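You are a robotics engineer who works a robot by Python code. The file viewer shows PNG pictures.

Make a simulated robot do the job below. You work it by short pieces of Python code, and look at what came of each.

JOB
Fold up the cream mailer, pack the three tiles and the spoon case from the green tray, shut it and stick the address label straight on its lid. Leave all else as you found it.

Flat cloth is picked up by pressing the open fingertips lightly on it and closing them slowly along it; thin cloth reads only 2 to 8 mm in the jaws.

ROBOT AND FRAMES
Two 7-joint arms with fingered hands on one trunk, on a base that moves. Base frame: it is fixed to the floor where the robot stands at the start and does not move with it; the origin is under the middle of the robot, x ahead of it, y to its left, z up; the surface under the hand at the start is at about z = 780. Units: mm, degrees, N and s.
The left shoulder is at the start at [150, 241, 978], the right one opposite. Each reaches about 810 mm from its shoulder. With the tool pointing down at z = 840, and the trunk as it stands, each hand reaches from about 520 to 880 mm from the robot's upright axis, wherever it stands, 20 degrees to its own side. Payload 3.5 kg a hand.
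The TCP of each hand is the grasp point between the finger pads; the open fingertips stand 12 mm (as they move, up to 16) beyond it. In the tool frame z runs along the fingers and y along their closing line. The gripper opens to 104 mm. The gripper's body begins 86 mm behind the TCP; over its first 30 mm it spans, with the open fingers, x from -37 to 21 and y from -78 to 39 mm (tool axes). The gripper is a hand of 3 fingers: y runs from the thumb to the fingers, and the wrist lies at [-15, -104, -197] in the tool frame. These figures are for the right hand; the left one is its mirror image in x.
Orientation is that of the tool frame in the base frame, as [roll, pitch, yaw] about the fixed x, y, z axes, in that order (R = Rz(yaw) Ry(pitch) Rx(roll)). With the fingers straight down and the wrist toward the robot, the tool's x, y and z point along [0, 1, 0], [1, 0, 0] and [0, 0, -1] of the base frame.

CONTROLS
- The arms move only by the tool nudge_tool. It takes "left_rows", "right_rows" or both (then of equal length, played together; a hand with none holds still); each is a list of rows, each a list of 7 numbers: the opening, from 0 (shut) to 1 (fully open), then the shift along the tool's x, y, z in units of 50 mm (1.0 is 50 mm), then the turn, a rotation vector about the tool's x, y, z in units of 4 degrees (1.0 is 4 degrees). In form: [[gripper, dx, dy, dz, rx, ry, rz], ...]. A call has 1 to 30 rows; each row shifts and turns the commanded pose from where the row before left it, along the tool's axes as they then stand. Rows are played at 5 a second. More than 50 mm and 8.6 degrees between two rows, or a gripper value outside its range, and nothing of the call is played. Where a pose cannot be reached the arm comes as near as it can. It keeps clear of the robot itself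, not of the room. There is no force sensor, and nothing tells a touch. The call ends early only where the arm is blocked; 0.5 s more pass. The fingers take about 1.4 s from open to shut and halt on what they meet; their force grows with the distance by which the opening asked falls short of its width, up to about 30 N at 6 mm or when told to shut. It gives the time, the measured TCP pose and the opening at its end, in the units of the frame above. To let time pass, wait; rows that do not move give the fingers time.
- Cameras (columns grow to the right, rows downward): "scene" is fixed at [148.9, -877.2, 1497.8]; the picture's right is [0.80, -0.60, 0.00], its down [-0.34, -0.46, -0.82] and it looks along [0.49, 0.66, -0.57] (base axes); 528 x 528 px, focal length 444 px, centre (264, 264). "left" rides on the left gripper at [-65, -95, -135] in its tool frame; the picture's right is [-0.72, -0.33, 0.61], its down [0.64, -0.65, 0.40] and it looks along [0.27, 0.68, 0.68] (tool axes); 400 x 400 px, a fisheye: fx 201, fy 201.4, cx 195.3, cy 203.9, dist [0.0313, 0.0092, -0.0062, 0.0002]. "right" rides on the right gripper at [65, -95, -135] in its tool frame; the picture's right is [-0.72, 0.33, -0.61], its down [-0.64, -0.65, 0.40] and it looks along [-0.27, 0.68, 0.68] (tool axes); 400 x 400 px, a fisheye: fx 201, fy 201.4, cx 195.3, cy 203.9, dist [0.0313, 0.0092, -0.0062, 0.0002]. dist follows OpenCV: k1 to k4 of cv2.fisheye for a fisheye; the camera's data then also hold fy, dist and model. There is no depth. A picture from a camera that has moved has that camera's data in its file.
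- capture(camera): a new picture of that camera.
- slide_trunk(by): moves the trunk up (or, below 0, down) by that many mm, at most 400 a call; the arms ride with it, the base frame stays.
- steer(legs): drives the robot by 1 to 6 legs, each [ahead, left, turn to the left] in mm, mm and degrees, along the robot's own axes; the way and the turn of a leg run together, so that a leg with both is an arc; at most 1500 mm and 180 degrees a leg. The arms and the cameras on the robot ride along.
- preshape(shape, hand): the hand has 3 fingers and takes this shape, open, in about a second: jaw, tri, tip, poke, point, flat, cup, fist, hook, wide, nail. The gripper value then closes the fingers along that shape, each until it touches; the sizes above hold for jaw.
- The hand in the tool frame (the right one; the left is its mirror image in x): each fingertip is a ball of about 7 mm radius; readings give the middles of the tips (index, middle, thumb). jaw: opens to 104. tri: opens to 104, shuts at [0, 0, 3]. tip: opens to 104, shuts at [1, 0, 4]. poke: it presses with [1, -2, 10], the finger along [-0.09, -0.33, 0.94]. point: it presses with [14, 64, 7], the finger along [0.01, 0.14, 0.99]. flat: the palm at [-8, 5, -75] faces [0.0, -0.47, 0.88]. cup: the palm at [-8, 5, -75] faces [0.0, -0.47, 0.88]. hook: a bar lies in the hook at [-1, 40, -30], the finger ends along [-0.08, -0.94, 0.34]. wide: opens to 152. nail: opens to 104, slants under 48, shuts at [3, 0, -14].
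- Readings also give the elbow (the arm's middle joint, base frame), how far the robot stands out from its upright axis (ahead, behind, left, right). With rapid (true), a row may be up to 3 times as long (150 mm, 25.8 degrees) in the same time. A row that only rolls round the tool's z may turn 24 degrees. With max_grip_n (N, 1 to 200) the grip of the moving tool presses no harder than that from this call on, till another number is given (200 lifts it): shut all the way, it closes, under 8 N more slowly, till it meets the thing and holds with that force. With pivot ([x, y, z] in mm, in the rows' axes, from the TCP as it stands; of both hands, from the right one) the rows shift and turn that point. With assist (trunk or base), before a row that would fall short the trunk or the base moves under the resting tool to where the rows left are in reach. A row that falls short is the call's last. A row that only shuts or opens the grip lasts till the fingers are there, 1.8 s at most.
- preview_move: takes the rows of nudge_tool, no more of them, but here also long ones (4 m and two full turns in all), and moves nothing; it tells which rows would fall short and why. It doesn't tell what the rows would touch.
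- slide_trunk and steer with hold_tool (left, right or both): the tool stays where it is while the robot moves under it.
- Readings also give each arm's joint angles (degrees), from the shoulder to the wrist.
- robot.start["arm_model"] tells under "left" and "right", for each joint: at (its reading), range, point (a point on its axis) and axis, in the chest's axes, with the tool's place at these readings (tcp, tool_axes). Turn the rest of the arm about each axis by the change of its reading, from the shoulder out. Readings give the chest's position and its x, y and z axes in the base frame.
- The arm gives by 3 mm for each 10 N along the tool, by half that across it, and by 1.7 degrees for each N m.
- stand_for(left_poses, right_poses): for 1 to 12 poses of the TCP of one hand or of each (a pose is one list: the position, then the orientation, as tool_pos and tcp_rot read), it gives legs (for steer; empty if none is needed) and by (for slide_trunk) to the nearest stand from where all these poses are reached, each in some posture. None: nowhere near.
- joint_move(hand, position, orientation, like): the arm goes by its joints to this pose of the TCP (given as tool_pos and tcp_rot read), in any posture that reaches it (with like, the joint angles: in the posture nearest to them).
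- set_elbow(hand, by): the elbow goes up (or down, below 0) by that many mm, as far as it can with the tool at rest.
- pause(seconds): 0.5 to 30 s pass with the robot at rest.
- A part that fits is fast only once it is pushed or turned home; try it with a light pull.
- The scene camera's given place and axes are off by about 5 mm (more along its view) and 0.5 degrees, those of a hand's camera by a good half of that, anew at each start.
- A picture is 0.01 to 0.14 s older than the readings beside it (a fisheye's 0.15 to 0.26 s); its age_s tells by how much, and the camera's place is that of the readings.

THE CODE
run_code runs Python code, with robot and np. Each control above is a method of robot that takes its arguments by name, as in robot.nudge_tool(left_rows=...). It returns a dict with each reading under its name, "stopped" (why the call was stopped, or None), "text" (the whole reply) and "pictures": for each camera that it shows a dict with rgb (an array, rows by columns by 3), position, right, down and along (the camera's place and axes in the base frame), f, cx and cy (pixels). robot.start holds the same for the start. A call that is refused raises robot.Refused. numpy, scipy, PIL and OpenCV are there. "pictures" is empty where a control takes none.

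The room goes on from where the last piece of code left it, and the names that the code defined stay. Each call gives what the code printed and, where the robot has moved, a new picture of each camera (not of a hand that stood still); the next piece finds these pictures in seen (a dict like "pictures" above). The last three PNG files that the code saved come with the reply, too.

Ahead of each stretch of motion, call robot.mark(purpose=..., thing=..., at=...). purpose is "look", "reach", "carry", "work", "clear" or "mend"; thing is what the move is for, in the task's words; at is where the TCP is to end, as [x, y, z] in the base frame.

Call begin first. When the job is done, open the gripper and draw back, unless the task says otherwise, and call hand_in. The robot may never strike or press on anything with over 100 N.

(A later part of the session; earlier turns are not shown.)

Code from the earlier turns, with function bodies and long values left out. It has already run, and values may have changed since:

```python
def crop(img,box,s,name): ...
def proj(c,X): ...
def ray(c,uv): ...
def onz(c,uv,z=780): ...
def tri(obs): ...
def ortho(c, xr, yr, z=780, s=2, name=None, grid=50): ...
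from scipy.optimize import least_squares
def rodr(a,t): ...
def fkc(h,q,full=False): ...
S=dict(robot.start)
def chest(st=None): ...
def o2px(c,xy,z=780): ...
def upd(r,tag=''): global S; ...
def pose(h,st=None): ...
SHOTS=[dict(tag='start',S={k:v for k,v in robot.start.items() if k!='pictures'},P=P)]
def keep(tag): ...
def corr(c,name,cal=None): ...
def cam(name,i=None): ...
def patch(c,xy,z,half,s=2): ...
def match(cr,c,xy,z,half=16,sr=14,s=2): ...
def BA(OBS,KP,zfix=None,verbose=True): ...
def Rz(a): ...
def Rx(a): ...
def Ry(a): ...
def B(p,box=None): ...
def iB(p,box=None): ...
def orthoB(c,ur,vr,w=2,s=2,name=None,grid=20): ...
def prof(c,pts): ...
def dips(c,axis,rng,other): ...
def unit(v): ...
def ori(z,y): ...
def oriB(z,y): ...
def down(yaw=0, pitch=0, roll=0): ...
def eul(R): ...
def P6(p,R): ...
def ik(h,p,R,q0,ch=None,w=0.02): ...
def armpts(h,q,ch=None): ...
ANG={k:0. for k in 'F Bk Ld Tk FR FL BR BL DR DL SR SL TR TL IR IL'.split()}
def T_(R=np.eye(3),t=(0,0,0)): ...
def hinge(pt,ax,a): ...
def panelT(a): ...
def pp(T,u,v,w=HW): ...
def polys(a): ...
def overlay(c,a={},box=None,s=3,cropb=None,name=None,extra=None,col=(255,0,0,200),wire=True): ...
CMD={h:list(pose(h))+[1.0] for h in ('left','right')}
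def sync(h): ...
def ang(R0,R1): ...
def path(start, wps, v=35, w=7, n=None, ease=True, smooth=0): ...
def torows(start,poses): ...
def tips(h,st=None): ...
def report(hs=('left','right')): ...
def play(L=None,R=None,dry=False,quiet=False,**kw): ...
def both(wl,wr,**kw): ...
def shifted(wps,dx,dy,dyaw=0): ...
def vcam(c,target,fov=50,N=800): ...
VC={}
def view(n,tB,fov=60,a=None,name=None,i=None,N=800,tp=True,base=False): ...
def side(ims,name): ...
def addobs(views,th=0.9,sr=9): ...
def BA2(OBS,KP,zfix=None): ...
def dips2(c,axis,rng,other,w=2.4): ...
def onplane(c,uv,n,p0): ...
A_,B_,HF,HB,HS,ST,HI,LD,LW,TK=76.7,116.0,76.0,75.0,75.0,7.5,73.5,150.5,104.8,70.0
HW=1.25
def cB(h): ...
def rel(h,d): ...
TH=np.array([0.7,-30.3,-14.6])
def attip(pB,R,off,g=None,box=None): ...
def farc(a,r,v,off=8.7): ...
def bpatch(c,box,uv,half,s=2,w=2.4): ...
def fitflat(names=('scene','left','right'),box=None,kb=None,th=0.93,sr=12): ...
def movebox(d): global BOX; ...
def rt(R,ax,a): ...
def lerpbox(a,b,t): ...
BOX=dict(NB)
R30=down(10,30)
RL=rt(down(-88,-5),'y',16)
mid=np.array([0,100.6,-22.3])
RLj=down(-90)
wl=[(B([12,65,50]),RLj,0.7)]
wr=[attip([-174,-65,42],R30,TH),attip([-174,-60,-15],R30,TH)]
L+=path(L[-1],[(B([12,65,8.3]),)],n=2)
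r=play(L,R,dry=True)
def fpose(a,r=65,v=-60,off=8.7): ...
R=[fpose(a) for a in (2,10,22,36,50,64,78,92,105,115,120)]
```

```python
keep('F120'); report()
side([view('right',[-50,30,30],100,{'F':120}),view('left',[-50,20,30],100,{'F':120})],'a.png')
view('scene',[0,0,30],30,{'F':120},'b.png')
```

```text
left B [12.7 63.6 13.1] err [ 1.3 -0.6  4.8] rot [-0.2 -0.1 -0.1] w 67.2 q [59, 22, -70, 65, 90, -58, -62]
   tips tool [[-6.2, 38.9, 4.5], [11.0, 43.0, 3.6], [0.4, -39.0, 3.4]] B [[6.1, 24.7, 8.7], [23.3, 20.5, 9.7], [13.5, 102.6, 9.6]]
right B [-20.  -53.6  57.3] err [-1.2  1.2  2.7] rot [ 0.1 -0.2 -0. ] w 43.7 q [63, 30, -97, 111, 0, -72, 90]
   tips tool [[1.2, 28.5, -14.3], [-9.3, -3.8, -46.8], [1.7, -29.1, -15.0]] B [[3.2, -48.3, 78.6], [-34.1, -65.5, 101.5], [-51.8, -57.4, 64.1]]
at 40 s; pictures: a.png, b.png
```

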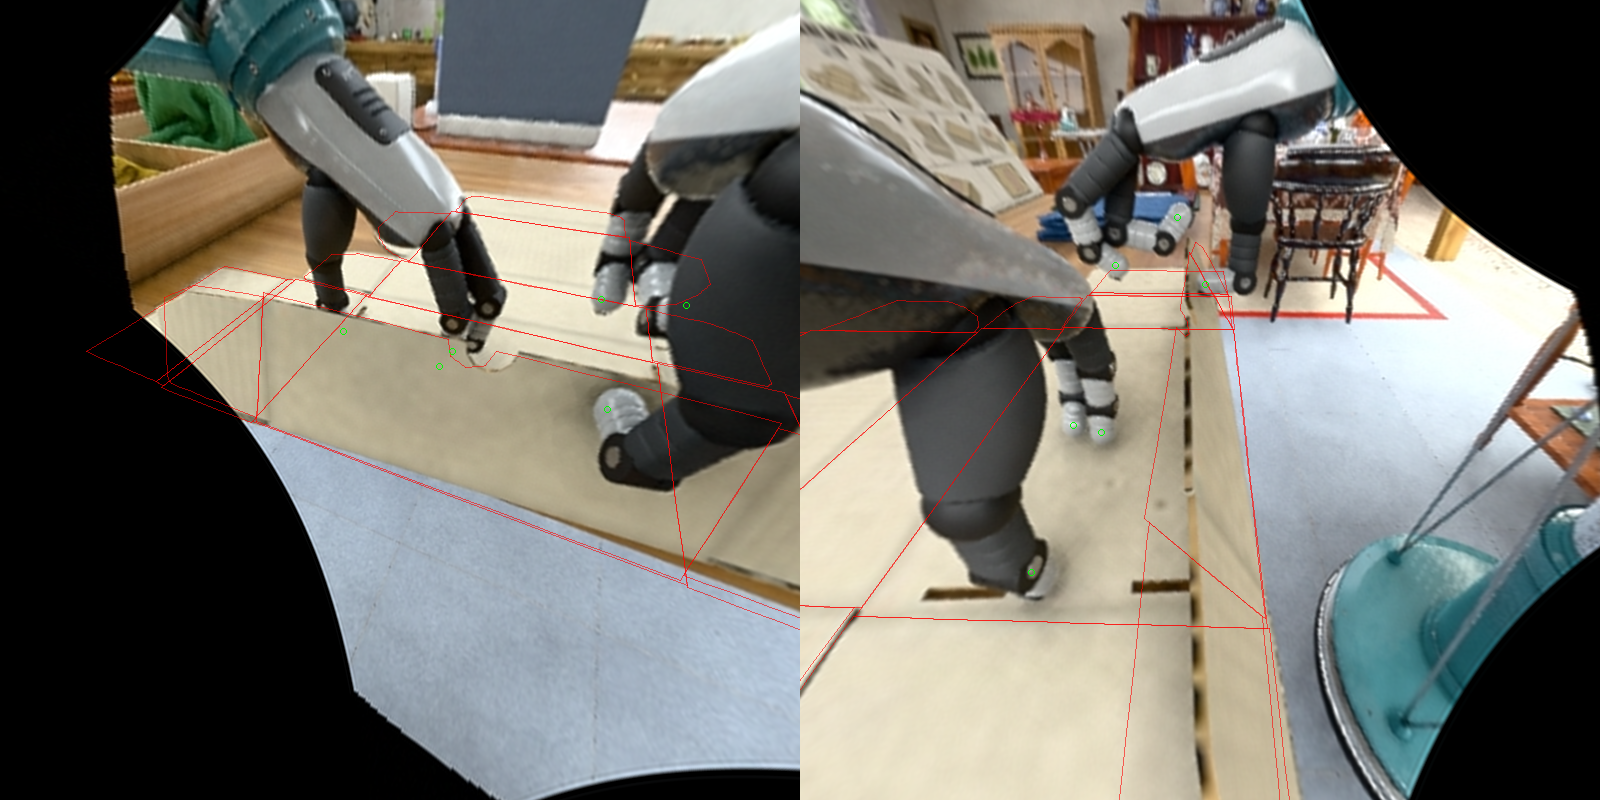

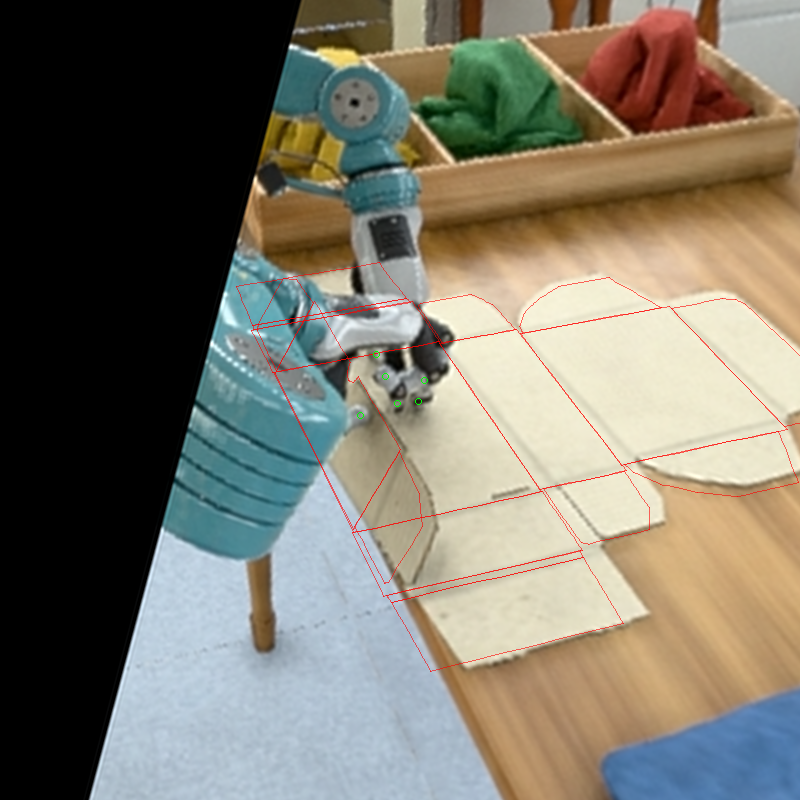

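```python
def fit(obs,free,a0=None,box=None,pose_free=True,prior=(8,8,5)):
    # obs: (cam, pixel, panel, (u,v)) or (cam,pixel,panel,(u,v),(u2,v2)) for a point on a line
    a0={**ANG,**(a0 or {})}; box=box or BOX
    def un(x): return dict(o=B([x[0],x[1],0],box),yaw=box['yaw']+x[2]),{**a0,**dict(zip(free,x[3:]))}
    rays=[(VC[o[0]] if isinstance(o[0],str) else o[0]) for o in obs]; rays=[(c['position'],ray(c,o[1])) for c,o in zip(rays,obs)]
    def res(x):
        b,a=un(x); T=panelT(a); r=[]
        for o,(p,w) in zip(obs,rays):
            X=B(pp(T[o[2]],*o[3]),b); sg=0.7+np.linalg.norm(X-p)/600
            if len(o)==4: r+=list(np.cross(X-p,w)/sg)
            else:
                Y=B(pp(T[o[2]],*o[4]),b); n=unit(np.cross(Y-X,w)); r+=[(X-p)@n/sg,0,0]
        pr=np.array(prior if pose_free else (.01,.01,.01))
        return np.concatenate([r,x[:3]/pr,(x[3:]-[a0[k] for k in free])/40])
    s=least_squares(res,np.r_[0,0,0,[a0[k] for k in free]],loss='soft_l1'); b,a=un(s.x)
    print('shift',s.x[:3].round(1),{k:round(float(a[k]),1) for k in free},'res',np.linalg.norm(s.fun[:3*len(obs)].reshape(-1,3),axis=1).round(1))
    return b,a
VC['l']=vcam(cam('left'),B([-50,20,30]),100); VC['r']=vcam(cam('right'),B([-50,30,30]),100)
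obs=[('scene',(467,666),'IR',(-72,-273,2.5)),('scene',(649,615),'IR',(72,-273,2.5)),('scene',(664,521),'BR',(136,-186,2.5)),
('l',(123,594),'floor',(57,109.5,2.5)),('l',(332,587),'floor',(-25,109.5,2.5)),('l',(57,610),'floor',(79,113,2.5)),
('l',(393,700),'F',(-152.7,-100),(-152.7,100)),('l',(389,400),'F',(-152.7,-100),(-152.7,100)),('r',(491,371),'F',(-142.5,0,0)),('r',(580,363),'F',(-152.7,-100),(-152.7,100))]
b,a=fit(obs,['F'],{'F':110})
BOX=b; ANG['F']=a['F']; print(BOX); report()
side([view('right',[-50,30,30],100,{}),view('left',[-50,20,30],100,{})],'a.png')
```

```text
shift [ 6.  -4.1  3.7] {'F': 112.1} res [0.8 1.2 1.  0.2 0.9 1.2 0.  0.4 4.3 1.1]
{'o': array([297.22295692, 111.87629483, 781.7       ]), 'yaw': np.float64(14.354971412320802)}
left B [11.1 67.1 13.1] err [ 1.3 -0.6  4.8] rot [-0.2 -0.1 -0.1] w 67.2 q [59, 22, -70, 65, 90, -58, -62]
   tips tool [[-6.2, 38.9, 4.5], [11.0, 43.0, 3.6], [0.4, -39.0, 3.4]] B [[2.0, 28.7, 8.7], [18.8, 23.4, 9.7], [14.4, 105.9, 9.6]]
right B [-29.2 -47.7  57.3] err [-1.2  1.2  2.7] rot [ 0.1 -0.2 -0. ] w 43.7 q [63, 30, -97, 111, 0, -72, 90]
   tips tool [[1.2, 28.5, -14.3], [-9.3, -3.8, -46.8], [1.7, -29.1, -15.0]] B [[-5.7, -44.0, 78.6], [-44.0, -58.7, 101.5], [-61.2, -49.5, 64.1]]
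at 40 s; pictures: a.png
```

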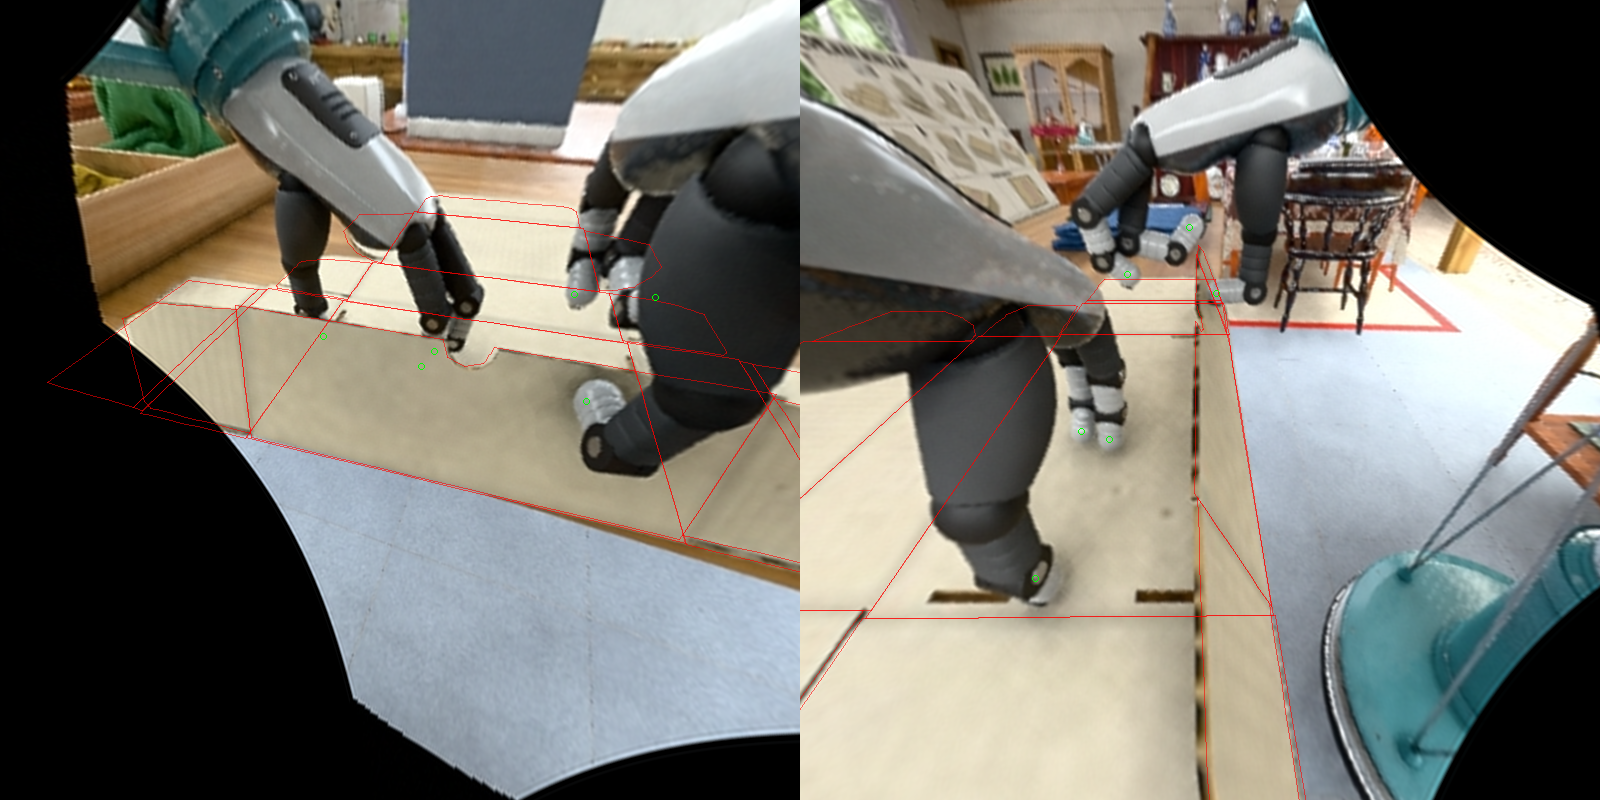

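```python
def fpose(a,r=65,v=-49,off=9.2,yaw=6): return list(attip(farc(a,r,v,off),down(yaw,15+(112-a)/12),TH,0.42))
R=[fpose(a) for a in (106,94,82,74)]
for x in R: x[0]=x[0]-[0,0,2.0]
robot.mark(purpose='work',thing='cream mailer front wall',at=list(R[-1][0]))
play(None,R); seen['left']=robot.capture(camera='left')['pictures']['left']
```

```text
["right joints allow a turn about the tool's z of: [80.0, -100.0]"]
right B [-70.1 -44.7  54.8] err [-0.2  1.5  1.1] rot [-0.1  0.3  0. ] w 44.2 q [59, 30, -101, 118, -8, -79, 94]
   tips tool [[1.2, 28.5, -14.3], [-9.3, -3.8, -46.8], [0.5, -30.2, -15.5]] B [[-47.6, -41.1, 77.1], [-86.9, -55.8, 98.2], [-103.5, -47.7, 60.3]]
at 41 s; pictures: scene, right
```

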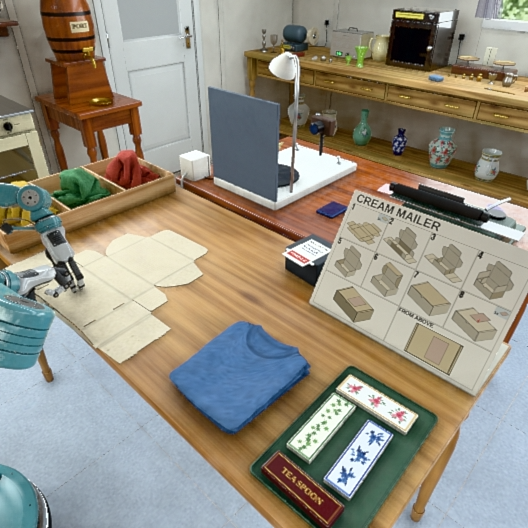

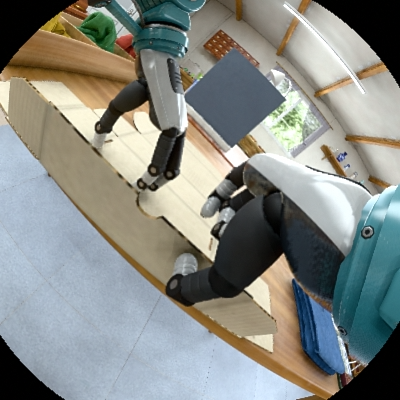

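```python
keep('F rel'); report()
side([view('right',[-70,0,40],100,{'F':75}),view('left',[-70,0,40],90,{'F':75})],'a.png')
```

```text
left B [11.8 66.2 13. ] err [ 2.3 -1.3  4.7] rot [-0.1 -0.2 -0.1] w 69.2 q [59, 22, -70, 65, 90, -58, -62]
   tips tool [[-5.4, 41.7, 3.8], [11.0, 43.0, 3.6], [-0.3, -40.4, 3.3]] B [[3.4, 25.0, 9.3], [19.6, 22.4, 9.5], [14.6, 106.5, 9.6]]
right B [-70.1 -44.7  54.8] err [-0.2  1.5  1.1] rot [-0.1  0.3  0. ] w 44.2 q [59, 30, -101, 118, -8, -79, 94]
   tips tool [[1.2, 28.5, -14.3], [-9.3, -3.8, -46.8], [0.5, -30.2, -15.5]] B [[-47.6, -41.1, 77.1], [-86.9, -55.8, 98.2], [-103.5, -47.7, 60.3]]
at 41 s; pictures: a.png
```

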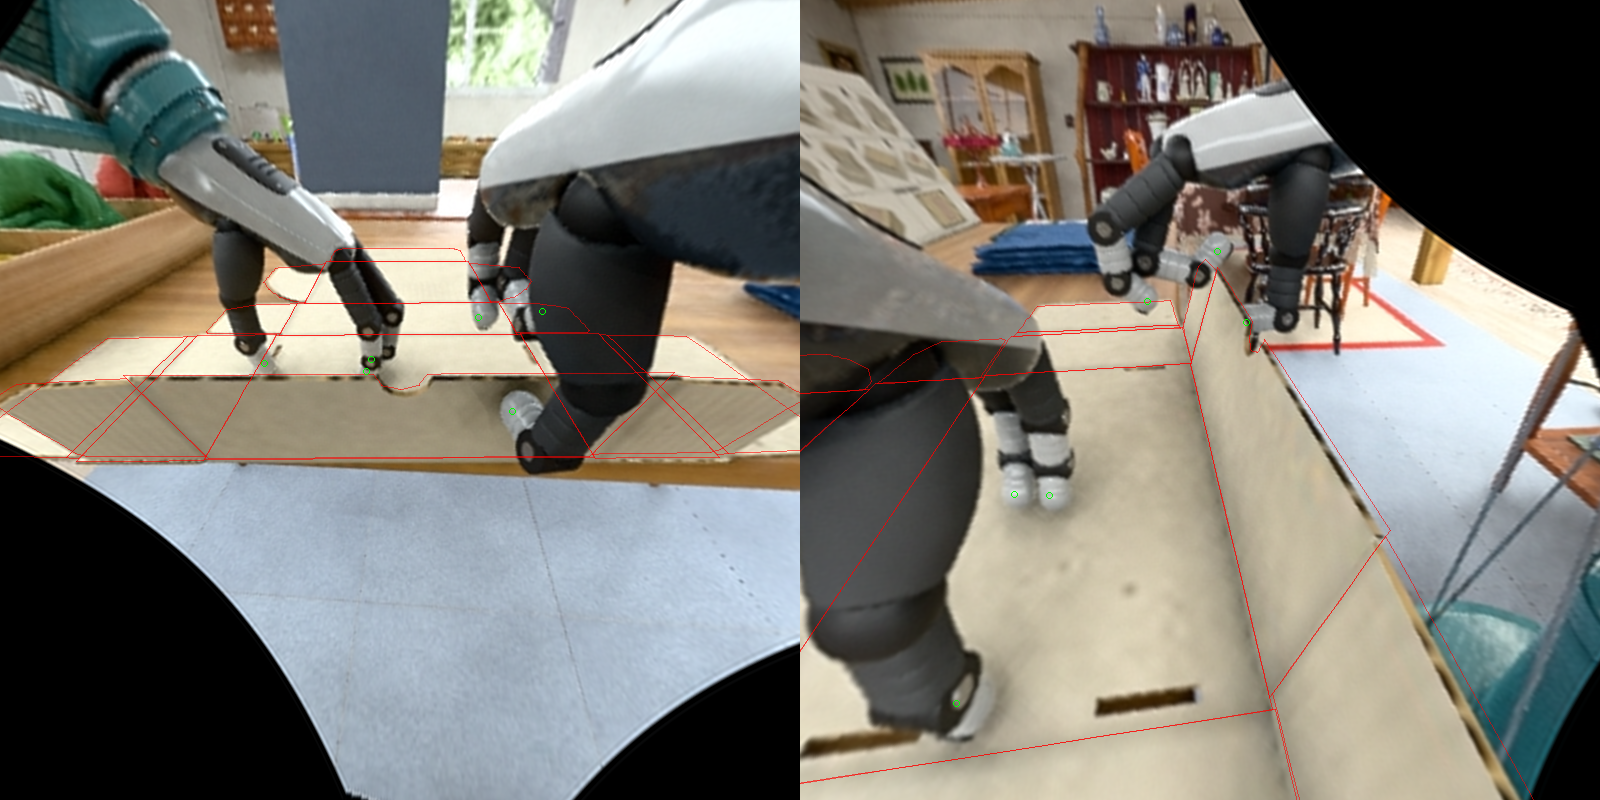

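```python
def fpose(a,r=65,v=-49,off=9.2,yaw=2): 
    x=list(attip(farc(a,r,v,off),down(yaw,15+(112-a)/12),TH,0.42)); x[0]=x[0]-[0,0,2.0]; return x
R=[fpose(a) for a in (80,94,108,120,129,134)]
L=[[rel('left',[0,0,-2])]+CMD['left'][1:]]
robot.mark(purpose='work',thing='cream mailer front wall',at=list(R[-1][0]))
play(L,R)
for n in ('left','right','scene'): seen[n]=robot.capture(camera=n)['pictures'][n]
keep('F132')
side([view('right',[-50,0,40],100,{'F':132}),view('left',[-50,0,40],90,{'F':132})],'a.png')
```

```text
["left joints allow a turn about the tool's z of: [40.0, -160.0]", "right joints allow a turn about the tool's z of: [130.0, -80.0]"]
left B [10.7 65.4 11.9] err [ 1.4 -2.3  5.6] rot [-0.  -0.4  0. ] w 71.0 q [59, 22, -70, 65, 90, -58, -62]
   tips tool [[-4.9, 43.2, 3.9], [11.5, 42.7, 4.2], [1.3, -41.6, 3.1]] B [[2.7, 22.7, 8.0], [19.1, 22.0, 7.9], [15.1, 106.8, 8.7]]
right B [ -5.9 -48.3  45.6] err [-0.6  0.1  1.6] rot [-0.3  0.2  0.2] w 43.4 q [63, 26, -95, 103, 4, -72, 89]
   tips tool [[1.2, 28.5, -14.3], [-9.3, -3.8, -46.8], [0.5, -30.2, -15.5]] B [[18.6, -46.1, 65.9], [-19.7, -58.0, 90.4], [-38.8, -49.1, 54.0]]
at 43 s; pictures: scene, right, a.png
```

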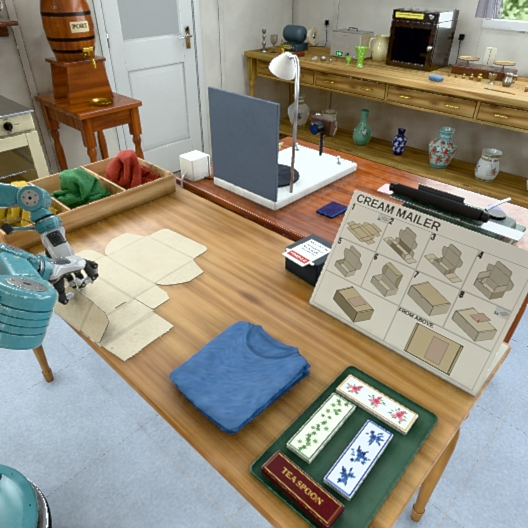

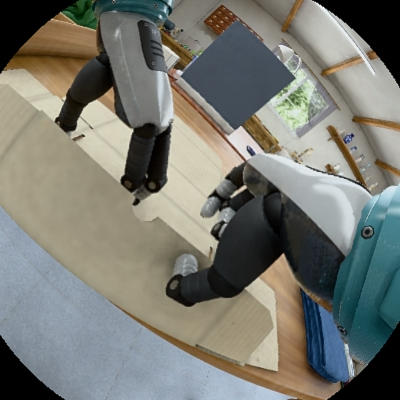

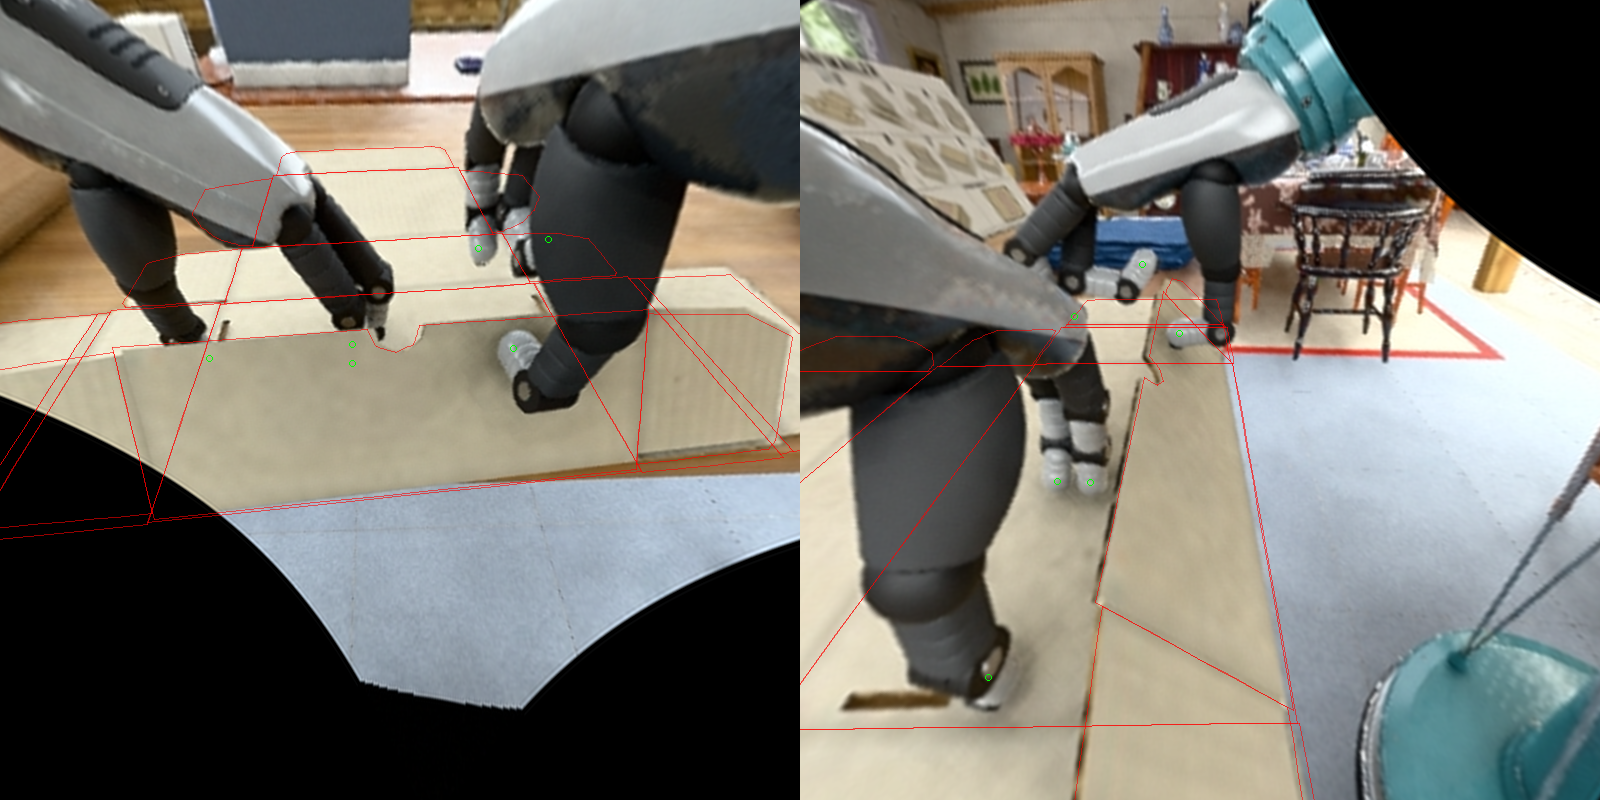

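```python
R=[fpose(a) for a in (127,113,99,85,74,70)]
robot.mark(purpose='clear',thing='cream mailer front wall',at=list(R[-1][0]))
play(None,R)
for n in ('left','right','scene'): seen[n]=robot.capture(camera=n)['pictures'][n]
keep('F rel2')
side([view('right',[-70,0,40],100,{'F':90}),view('left',[-70,0,40],90,{'F':90})],'a.png')
```

```text
["right joints allow a turn about the tool's z of: [80.0, -100.0]"]
right B [-73.6 -49.5  51.7] err [ 0.8 -0.8 -0.2] rot [-0.  0.  0.] w 43.7 q [58, 29, -101, 117, -10, -84, 96]
   tips tool [[1.2, 28.5, -14.3], [-9.3, -3.8, -46.8], [0.5, -30.2, -15.5]] B [[-51.2, -47.5, 74.3], [-91.7, -59.4, 94.9], [-107.1, -50.2, 56.8]]
at 45 s; pictures: scene, right, a.png
```

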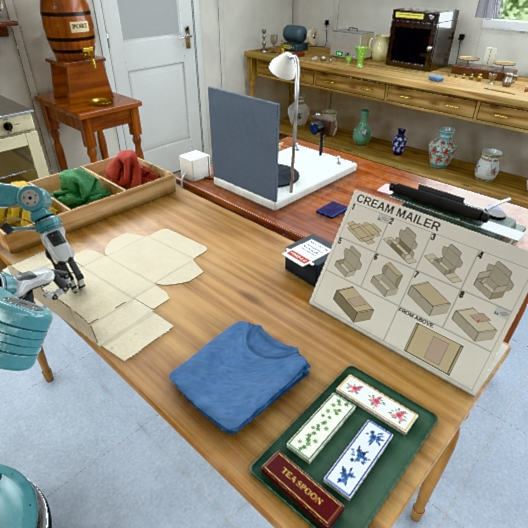

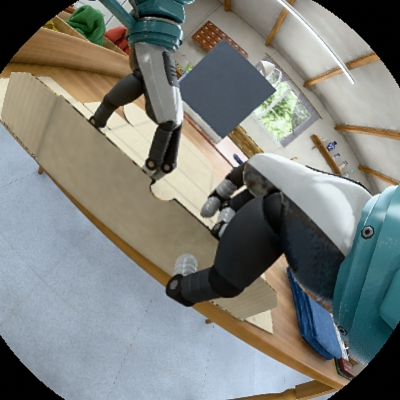

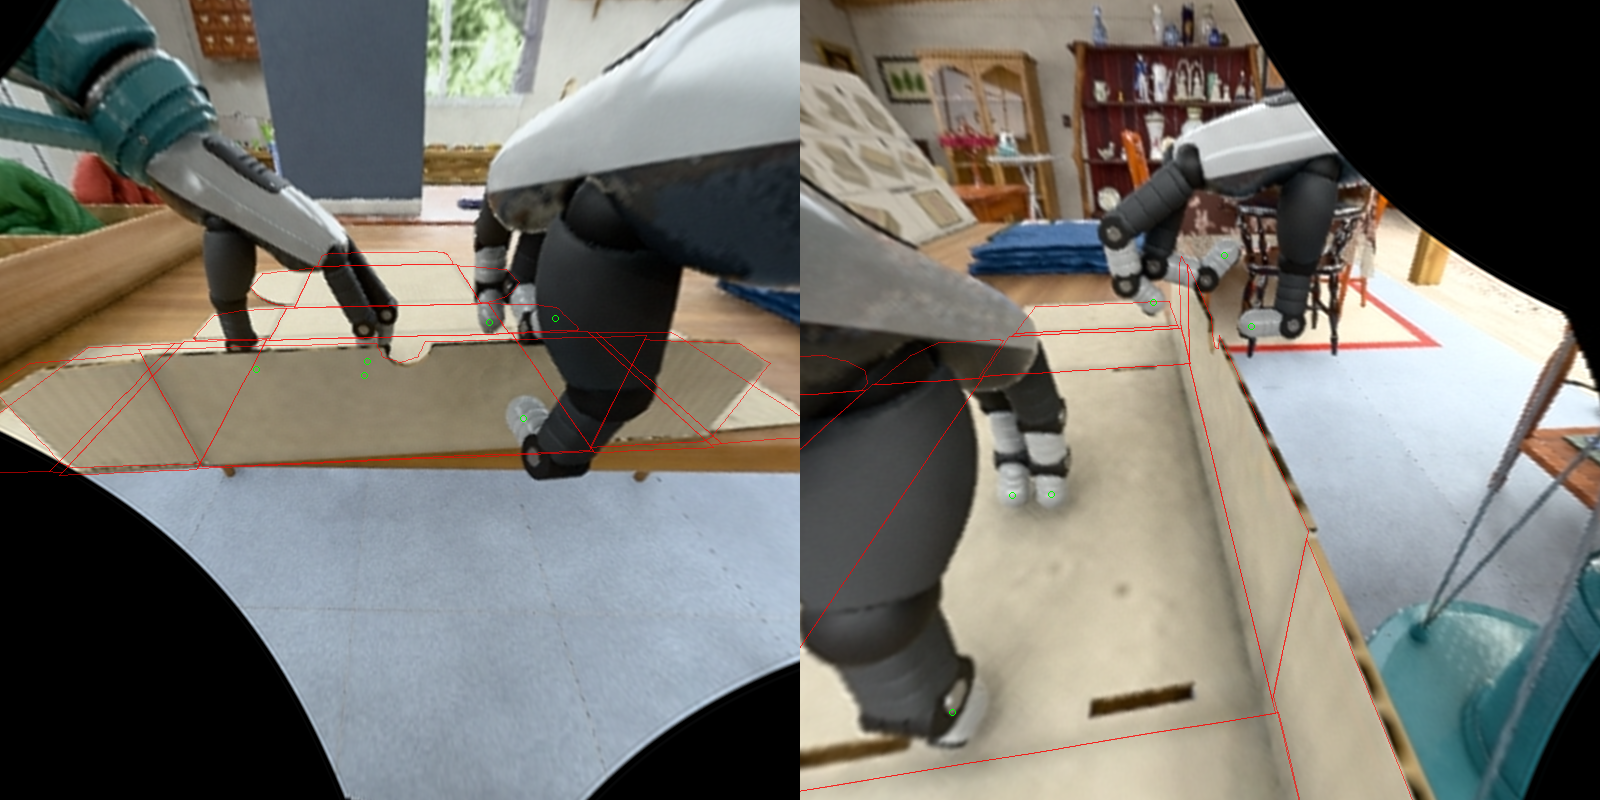

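```python
ANG['F']=89; movebox([1.0,-1.0,0.5])
robot.mark(purpose='reach',thing='cream mailer front wall',at=list(B([-95,-92,40])))
L,R=both([(rel('left',[0,0,45]),)],[(rel('right',[0,-25,55]),down(0,5))],v=22)
play(L,R,quiet=True)
upd(robot.preshape(shape='jaw',hand='right')); CMD['right'][2]=1.0
JF=np.array([-2.5,36.5,4.])
Rp=down(0,-8)
R=path(CMD['right'],[attip([-52,-92,75],Rp,JF,0.57),attip([-60,-92,38],Rp,JF,0.57)],v=22,smooth=1)
R+=path(R[-1],[attip([-96,-92,38],Rp,JF,0.57)],n=5)
robot.mark(purpose='work',thing='cream mailer',at=list(R[-1][0]))
play(None,R)
```

```text
{'o': array([298.43966383, 111.15544513, 781.7       ]), 'yaw': np.float64(14.854971412320802)}
["left joints allow a turn about the tool's z of: [50.0, -160.0]", "right joints allow a turn about the tool's z of: [80.0, -70.0]"]
["right joints allow a turn about the tool's z of: [90.0, -60.0]"]
right B [-130.4  -90.9   48.7] err [ 1.5 -1.   1.7] rot [-0.2 -0.1 -0.1] w 59.0 q [62, 37, -93, 123, 24, -83, 86]
   tips tool [[6.5, 37.3, 3.1], [-10.8, 37.5, 3.6], [0.7, -38.2, 2.9]] B [[-93.9, -84.4, 40.5], [-93.8, -101.7, 40.0], [-168.6, -90.1, 51.1]]
at 49 s; pictures: scene, right, left
```

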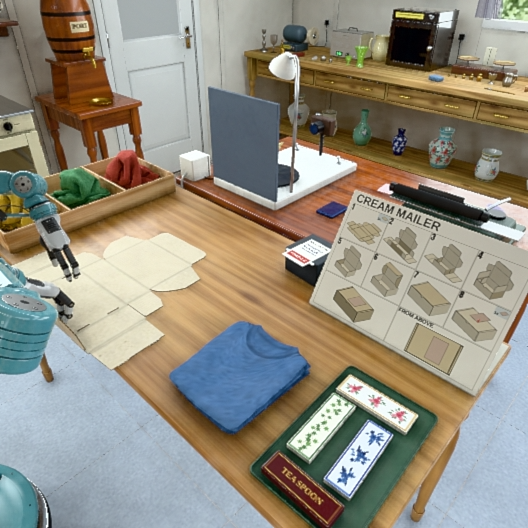

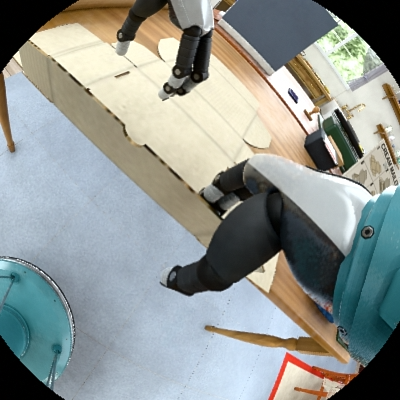

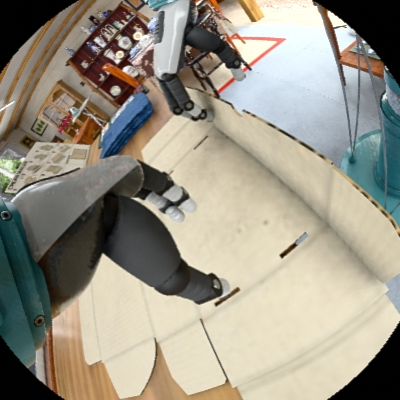

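```python
seen['left']=robot.capture(camera='left')['pictures']['left']
keep('pulled3')
def tableinfo(box=None):
    box=box or BOX; e=Rz(9.9)[:,0]; f=lambda p:(B(p,box)-[228.6,149.6,0])@e
    print('centre inside',round(f([0,0,0]),1),'twist',round(box['yaw']-9.9,1),'overhang R/L',round(-f([-78,-170,0]),1),round(-f([-78,170,0]),1))
tableinfo(); Bprev=dict(BOX); movebox([-18,3,-4]); o=fitflat(sr=16,th=0.9)
side([view('right',[-20,0,0],100,{}),view('left',[0,40,0],100,{})],'a.png'); view('scene',[60,-40,30],30,{},'b.png')
```

```text
centre inside 62.2 twist 5.0 overhang R/L 0.8 30.2
{'o': array([280.27214262, 109.44046036, 781.7       ]), 'yaw': np.float64(10.854971412320802)}
scene 11 [ 1.   -4.47  1.94] rms 1.13
left 4 [ 2.39 -4.    2.34] rms 1.48
right 6 [ 4.9  -4.46  2.52] rms 0.74
at 49 s; pictures: a.png, b.png
```

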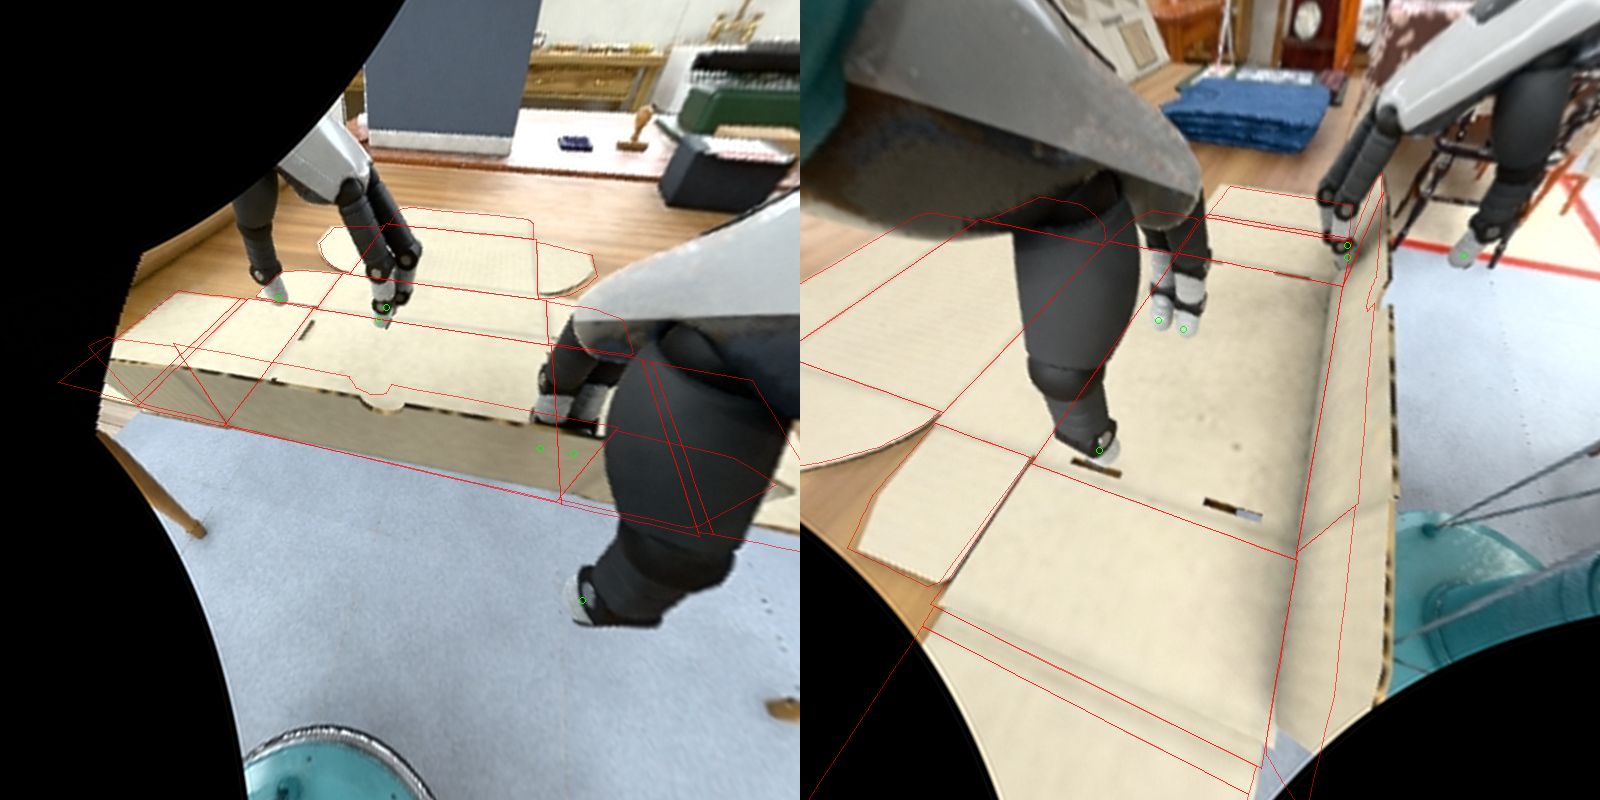

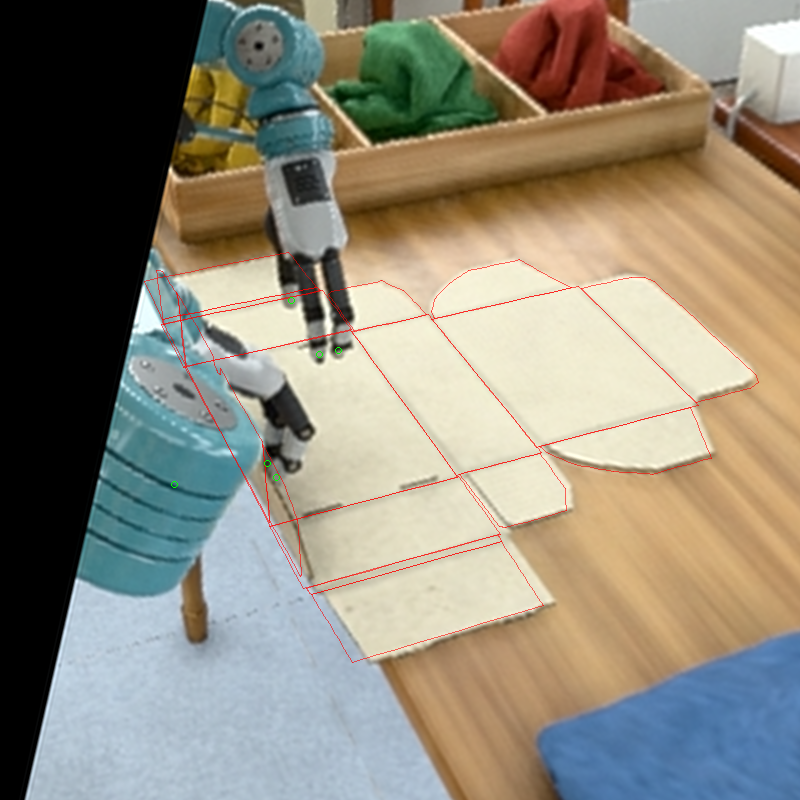

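```python
movebox([2.5,-4.3,2.2]); tableinfo()
def Rside(psi,yaw=80,tilt=16):
    p,y,t=np.radians([psi,yaw,tilt]); return oriB([np.cos(y)*np.cos(t),np.sin(y)*np.cos(t),-np.sin(t)],[np.sin(p),0,-np.cos(p)])
JF=np.array([-2.5,46.,4.]); LT=np.array([0.3,-44.,3.])
def lidpt(bk,ld,r,v,off=8.5):
    T=panelT({'Bk':bk,'Ld':ld})['Ld']; return pp(T,A_+r,v,HW-off)
RLv=rt(down(-90,15),'y',0); RLv=Rz(BOX['yaw'])@Ry(8)@Rz(-BOX['yaw'])@RLv
RLhold=Rz(BOX['yaw'])@Ry(-28)@Rz(-BOX['yaw'])@down(-90,1)
wl=[attip([-64,70,30],RLv,LT,0.7),attip([-64,70,0],RLv,LT),attip([-30,70,30],RLv,LT),attip([12,75,9],RLhold,LT)]
wr=[(B([20,-130,150]),down(10,0),0.75),attip([130,-215,100],Rside(70,65,35),JF),attip([205,-215,16],Rside(5,75),JF),attip([215,-125,16],Rside(5,78),JF)]
wr+=[attip(lidpt(b,15,135,-115),Rside(min(5+b*0.62,80),82,16+b/20),JF) for b in range(15,136,15)]
for dx in (70,100):
    d=Rz(10)@[dx,0,0]
    L,R=both(shifted(wl,d[0],d[1],2),shifted(wr,d[0],d[1],2),v=40,w=7); r=play(L,R,dry=True)
    q=S['right_joint angles']
    for x in R[::3]:
        q,e=ik('right',x[0],x[1],q); print(np.round(q).astype(int),round(e,1),end=';')
    print()
```

```text
{'o': array([283.53720193, 105.68820934, 781.7       ]), 'yaw': np.float64(13.054971412320803)}
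centre inside 46.6 twist 3.2 overhang R/L 22.0 40.7
preview 40 rows: every row is in reach
left fingertips at the last pose, as now bent (base frame): [[224.0, 68.0, 787.0], [239.0, 71.0, 795.0], [213.0, 155.0, 789.0]]
right fingertips at the last pose, as now bent (base frame): [[207.0, -35.0, 883.0], [206.0, -41.0, 867.0], [132.0, -39.0, 885.0]]
[ 63  39 -92 125  26 -82  84] 0.0;[ 73  51 -85 130  35 -75  73] 0.0;[ 64  60 -81 126  29 -56  87] 0.0;[ 52  65 -74 120  19 -39 106] 0.0;[ 32  63 -58 112   4 -26 128] 0.0;[ 44  60 -66 103  34 -28 121] 0.0;[ 51  53 -65  90  67 -36 107] 0.0;[ 54  43 -60  69  87 -50  98] 0.0;[ 62  28 -56  38  97 -65  92] 0.0;[ 61  25 -59  50  91 -59  99] 0.0;[ 54  41 -58  86  77 -49 108] 0.0;[ 41  54 -54 112  56 -38 113] 0.0;[ 14  61 -42 126  28 -23 113] 0.0;[-12  56 -30 125  12  -8 103] 0.0;
preview 40 rows: every row is in reach
left fingertips at the last pose, as now bent (base frame): [[195.0, 64.0, 787.0], [210.0, 66.0, 795.0], [184.0, 151.0, 790.0]]
right fingertips at the last pose, as now bent (base frame): [[178.0, -39.0, 882.0], [176.0, -45.0, 867.0], [102.0, -43.0, 885.0]]
[ 63  40 -92 126  25 -83  85] 0.0;[ 70  54 -86 136  31 -76  78] 0.0;[ 62  64 -82 132  24 -57  92] 0.0;[ 49  68 -76 126  12 -39 114] 0.0;[ 30  67 -60 117  -7 -27 140] 0.0;[ 45  64 -70 109  27 -28 131] 0.0;[ 52  58 -71  97  63 -33 115] 0.0;[ 54  49 -65  78  88 -46 104] 0.0;[ 58  37 -62  55 100 -59 100] 0.0;[ 59  33 -65  65  92 -55 107] 0.0;[ 55  47 -64  95  75 -45 115] 0.0;[ 41  59 -58 119  49 -36 122] 0.0;[  9  64 -42 131  16 -23 123] 0.0;[-20  56 -27 128  -2  -7 113] 0.0;
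at 49 s; pictures: scene
```

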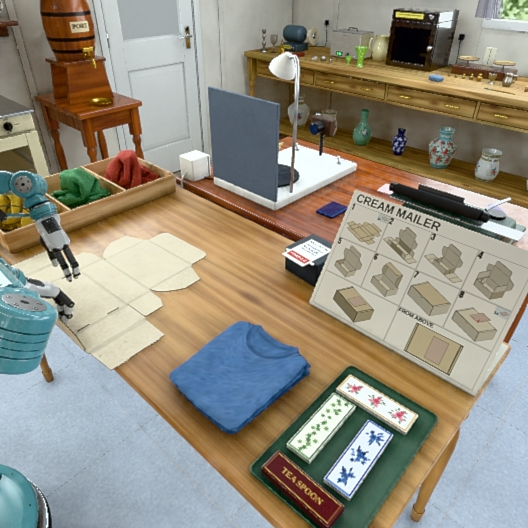

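```python
robot.mark(purpose='clear',thing='cream mailer front wall',at=list(rel('right',[15,-20,100])))
R=path(CMD['right'],[(rel('right',[14,0,12]),),(rel('right',[16,-5,60]),),(rel('right',[20,-25,100]),down(5,0),0.75)],v=28,smooth=1)
play(None,R,quiet=True)
robot.mark(purpose='reach',thing='cream mailer lid',at=list(wr[2][0]))
r=upd(robot.steer(legs=[[85,0,2]])); print(r['robot x, y, heading'],r['stopped'])
for h in CMD: sync(h)
wl2=[attip([-50,70,45],RLv,LT,0.7),attip([-60,70,22],RLv,LT,0.7)]
L,R=both(wl2,wr[1:3],v=40,w=7.2,smooth=1); r=play(L,R,dry=True)
if r['text'].startswith('every row'): play(L,R)
```

```text
["right joints allow a turn about the tool's z of: [80.0, -250.0]"]
[-110.2, 47.1, 11.7] None
preview 22 rows: every row is in reach
left fingertips at the last pose, as now bent (base frame): [[226.0, 77.0, 826.0], [242.0, 81.0, 823.0], [209.0, 161.0, 803.0]]
right fingertips at the last pose, as now bent (base frame): [[539.0, -57.0, 799.0], [522.0, -57.0, 797.0], [526.0, -33.0, 886.0]]
["left joints allow a turn about the tool's z of: [160.0, -130.0]", "right joints allow a turn about the tool's z of: [10.0, -100.0]"]
left B [-58.   28.8  35.4] err [ 0.2  0.5 -0.8] rot [ 0.1 -0.1  0. ] w 75.0 q [45, 35, -73, 102, 85, -43, -41]
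   tips tool [[-5.5, 43.2, 4.4], [11.2, 44.4, 3.7], [-0.2, -44.0, 2.7]] B [[-62.5, -14.1, 42.9], [-45.8, -15.1, 41.6], [-60.2, 70.6, 21.6]]
right B [ 204.6 -204.2   61.1] err [-1.5  1.6 -0.3] rot [ 0.2 -0.2  0.3] w 77.3 q [66, 37, -77, 48, 115, -56, 93]
   tips tool [[5.3, 45.2, 3.8], [-10.5, 46.2, 3.2], [0.1, -46.6, 3.2]] B [[211.6, -214.8, 17.2], [196.2, -212.0, 15.0], [204.6, -187.9, 104.9]]
at 58 s; pictures: scene, right, left
```

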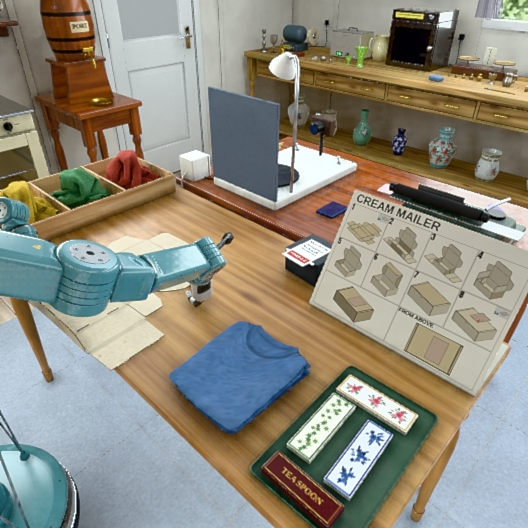

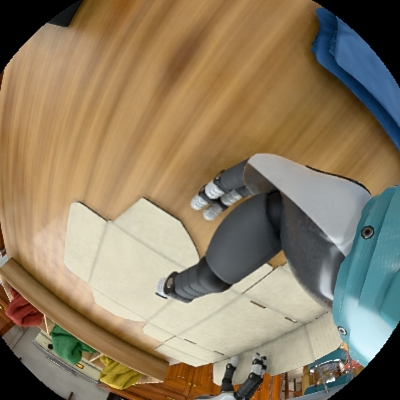

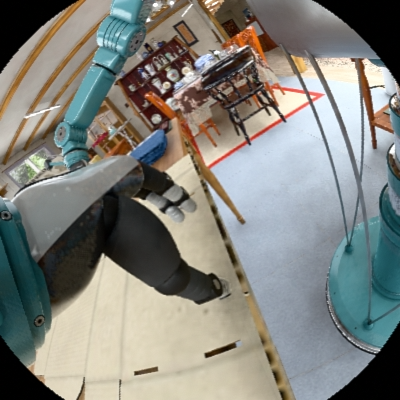

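```python
keep('prelever'); o=fitflat(th=0.9)
side([view('right',[120,-120,0],100,{}),view('left',[-50,60,20],90,{})],'a.png')
```

```text
scene 7 [-2.17 -0.49 -0.17] rms 0.92
right 10 [-4.67 -2.65 -0.22] rms 1.38
at 58 s; pictures: a.png
```

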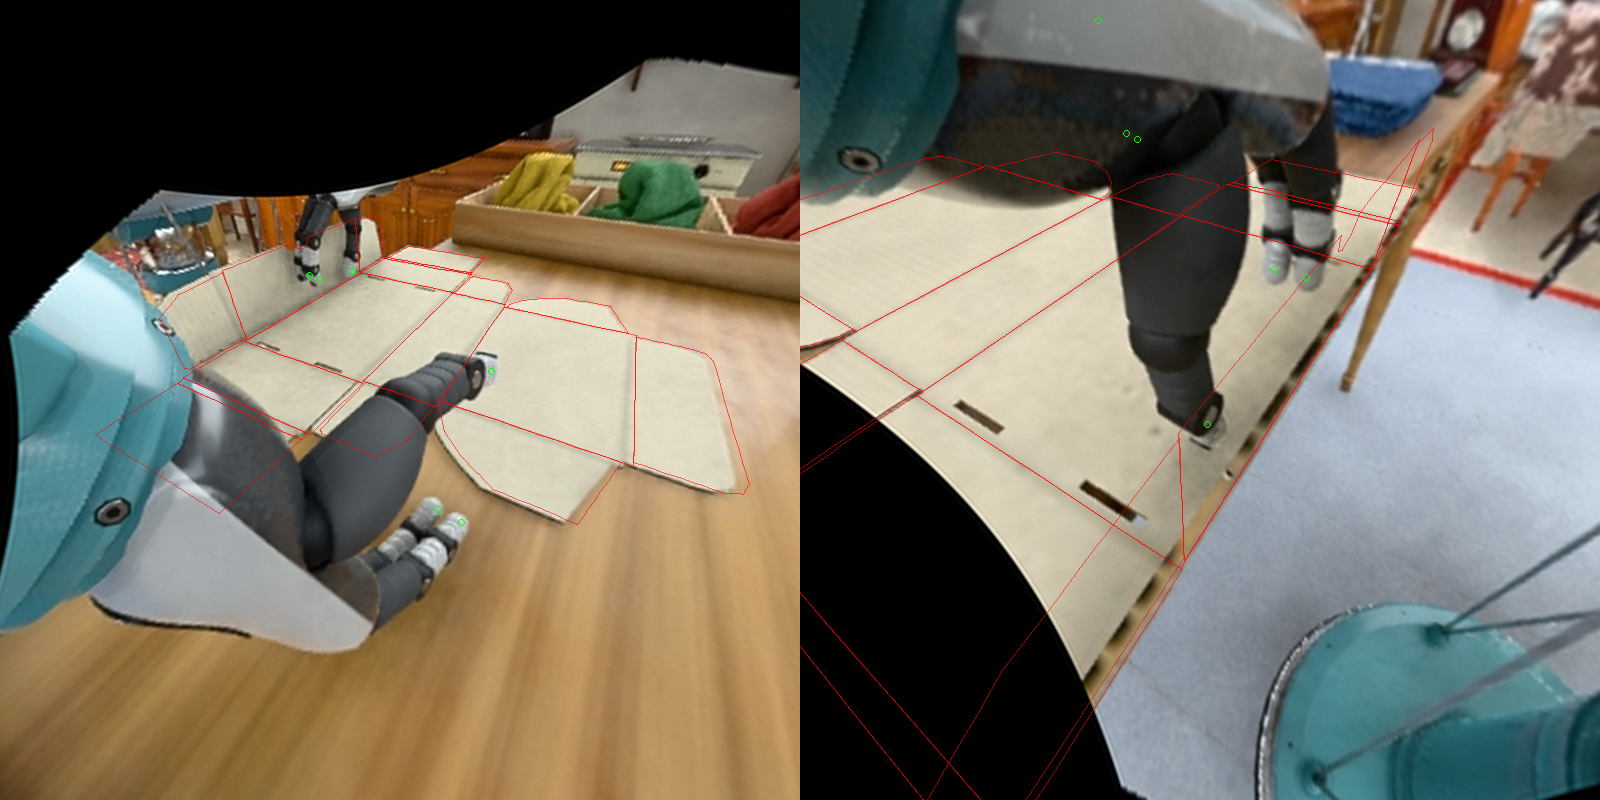

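```python
obs=[('left',(400,535),'F',(-152.7,-100),(-152.7,100)),('left',(296,688),'F',(-152.7,-100),(-152.7,100)),('left',(515,360),'F',(-152.7,-100),(-152.7,100)),
('left',(156,403),'floor',(57,109.5,2.5)),('left',(202,431),'floor',(25,109.5,2.5)),('left',(282,484),'floor',(-25,109.5,2.5)),('left',(345,523),'floor',(-57,109.5,2.5)),('left',(121,391),'floor',(79,113,2.5)),
('right',(563,522),'DR',(274,-172,2.5)),('right',(342,370),'floor',(57,-109.5,2.5))]
b,a=fit(obs,['F'],{'F':82})
v1=vcam(cam('left',len(SHOTS)-3),B([-70,0,40],Bprev),90)
print([s['tag'] for s in SHOTS[-3:]],[s['S']['t'] for s in SHOTS[-4:]])
```

```text
shift [-3.9  0.9 -1.1] {'F': 78.8} res [0.2 0.  0.2 0.6 0.4 0.9 1.9 1.6 1.  0.6]
['F rel2', 'pulled3', 'prelever'] [43.0, 44.6, 49.4, 57.9]
at 58 s; pictures: none, as the robot has not moved
```

```python
movebox([-3,-0.5,-0.5]); ANG['F']=79; tableinfo()
L=path(CMD['left'],[attip([-65,70,11],RLv,LT,0.7)],n=2); L+=path(L[-1],[attip([-64.5,70,0],RLv,LT,0.7)],n=4)
robot.mark(purpose='work',thing='cream mailer',at=list(L[-1][0]))
play(L); seen['right']=robot.capture(camera='right')['pictures']['right']
```

```text
{'o': array([280.72768345, 104.52347507, 781.7       ]), 'yaw': np.float64(12.554971412320803)}
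centre inside 43.6 twist 2.7 overhang R/L 26.4 42.2
["left joints allow a turn about the tool's z of: [160.0, -130.0]"]
left B [-61.4  30.   14.7] err [0.7 1.9 0.5] rot [ 0.4 -0.1 -0.1] w 71.1 q [43, 35, -74, 100, 85, -42, -43]
   tips tool [[-5.5, 43.2, 4.4], [11.2, 44.4, 3.7], [-0.9, -44.3, 1.6]] B [[-65.6, -12.9, 22.0], [-48.9, -13.8, 20.7], [-64.3, 72.5, 2.2]]
at 60 s; pictures: scene, left
```

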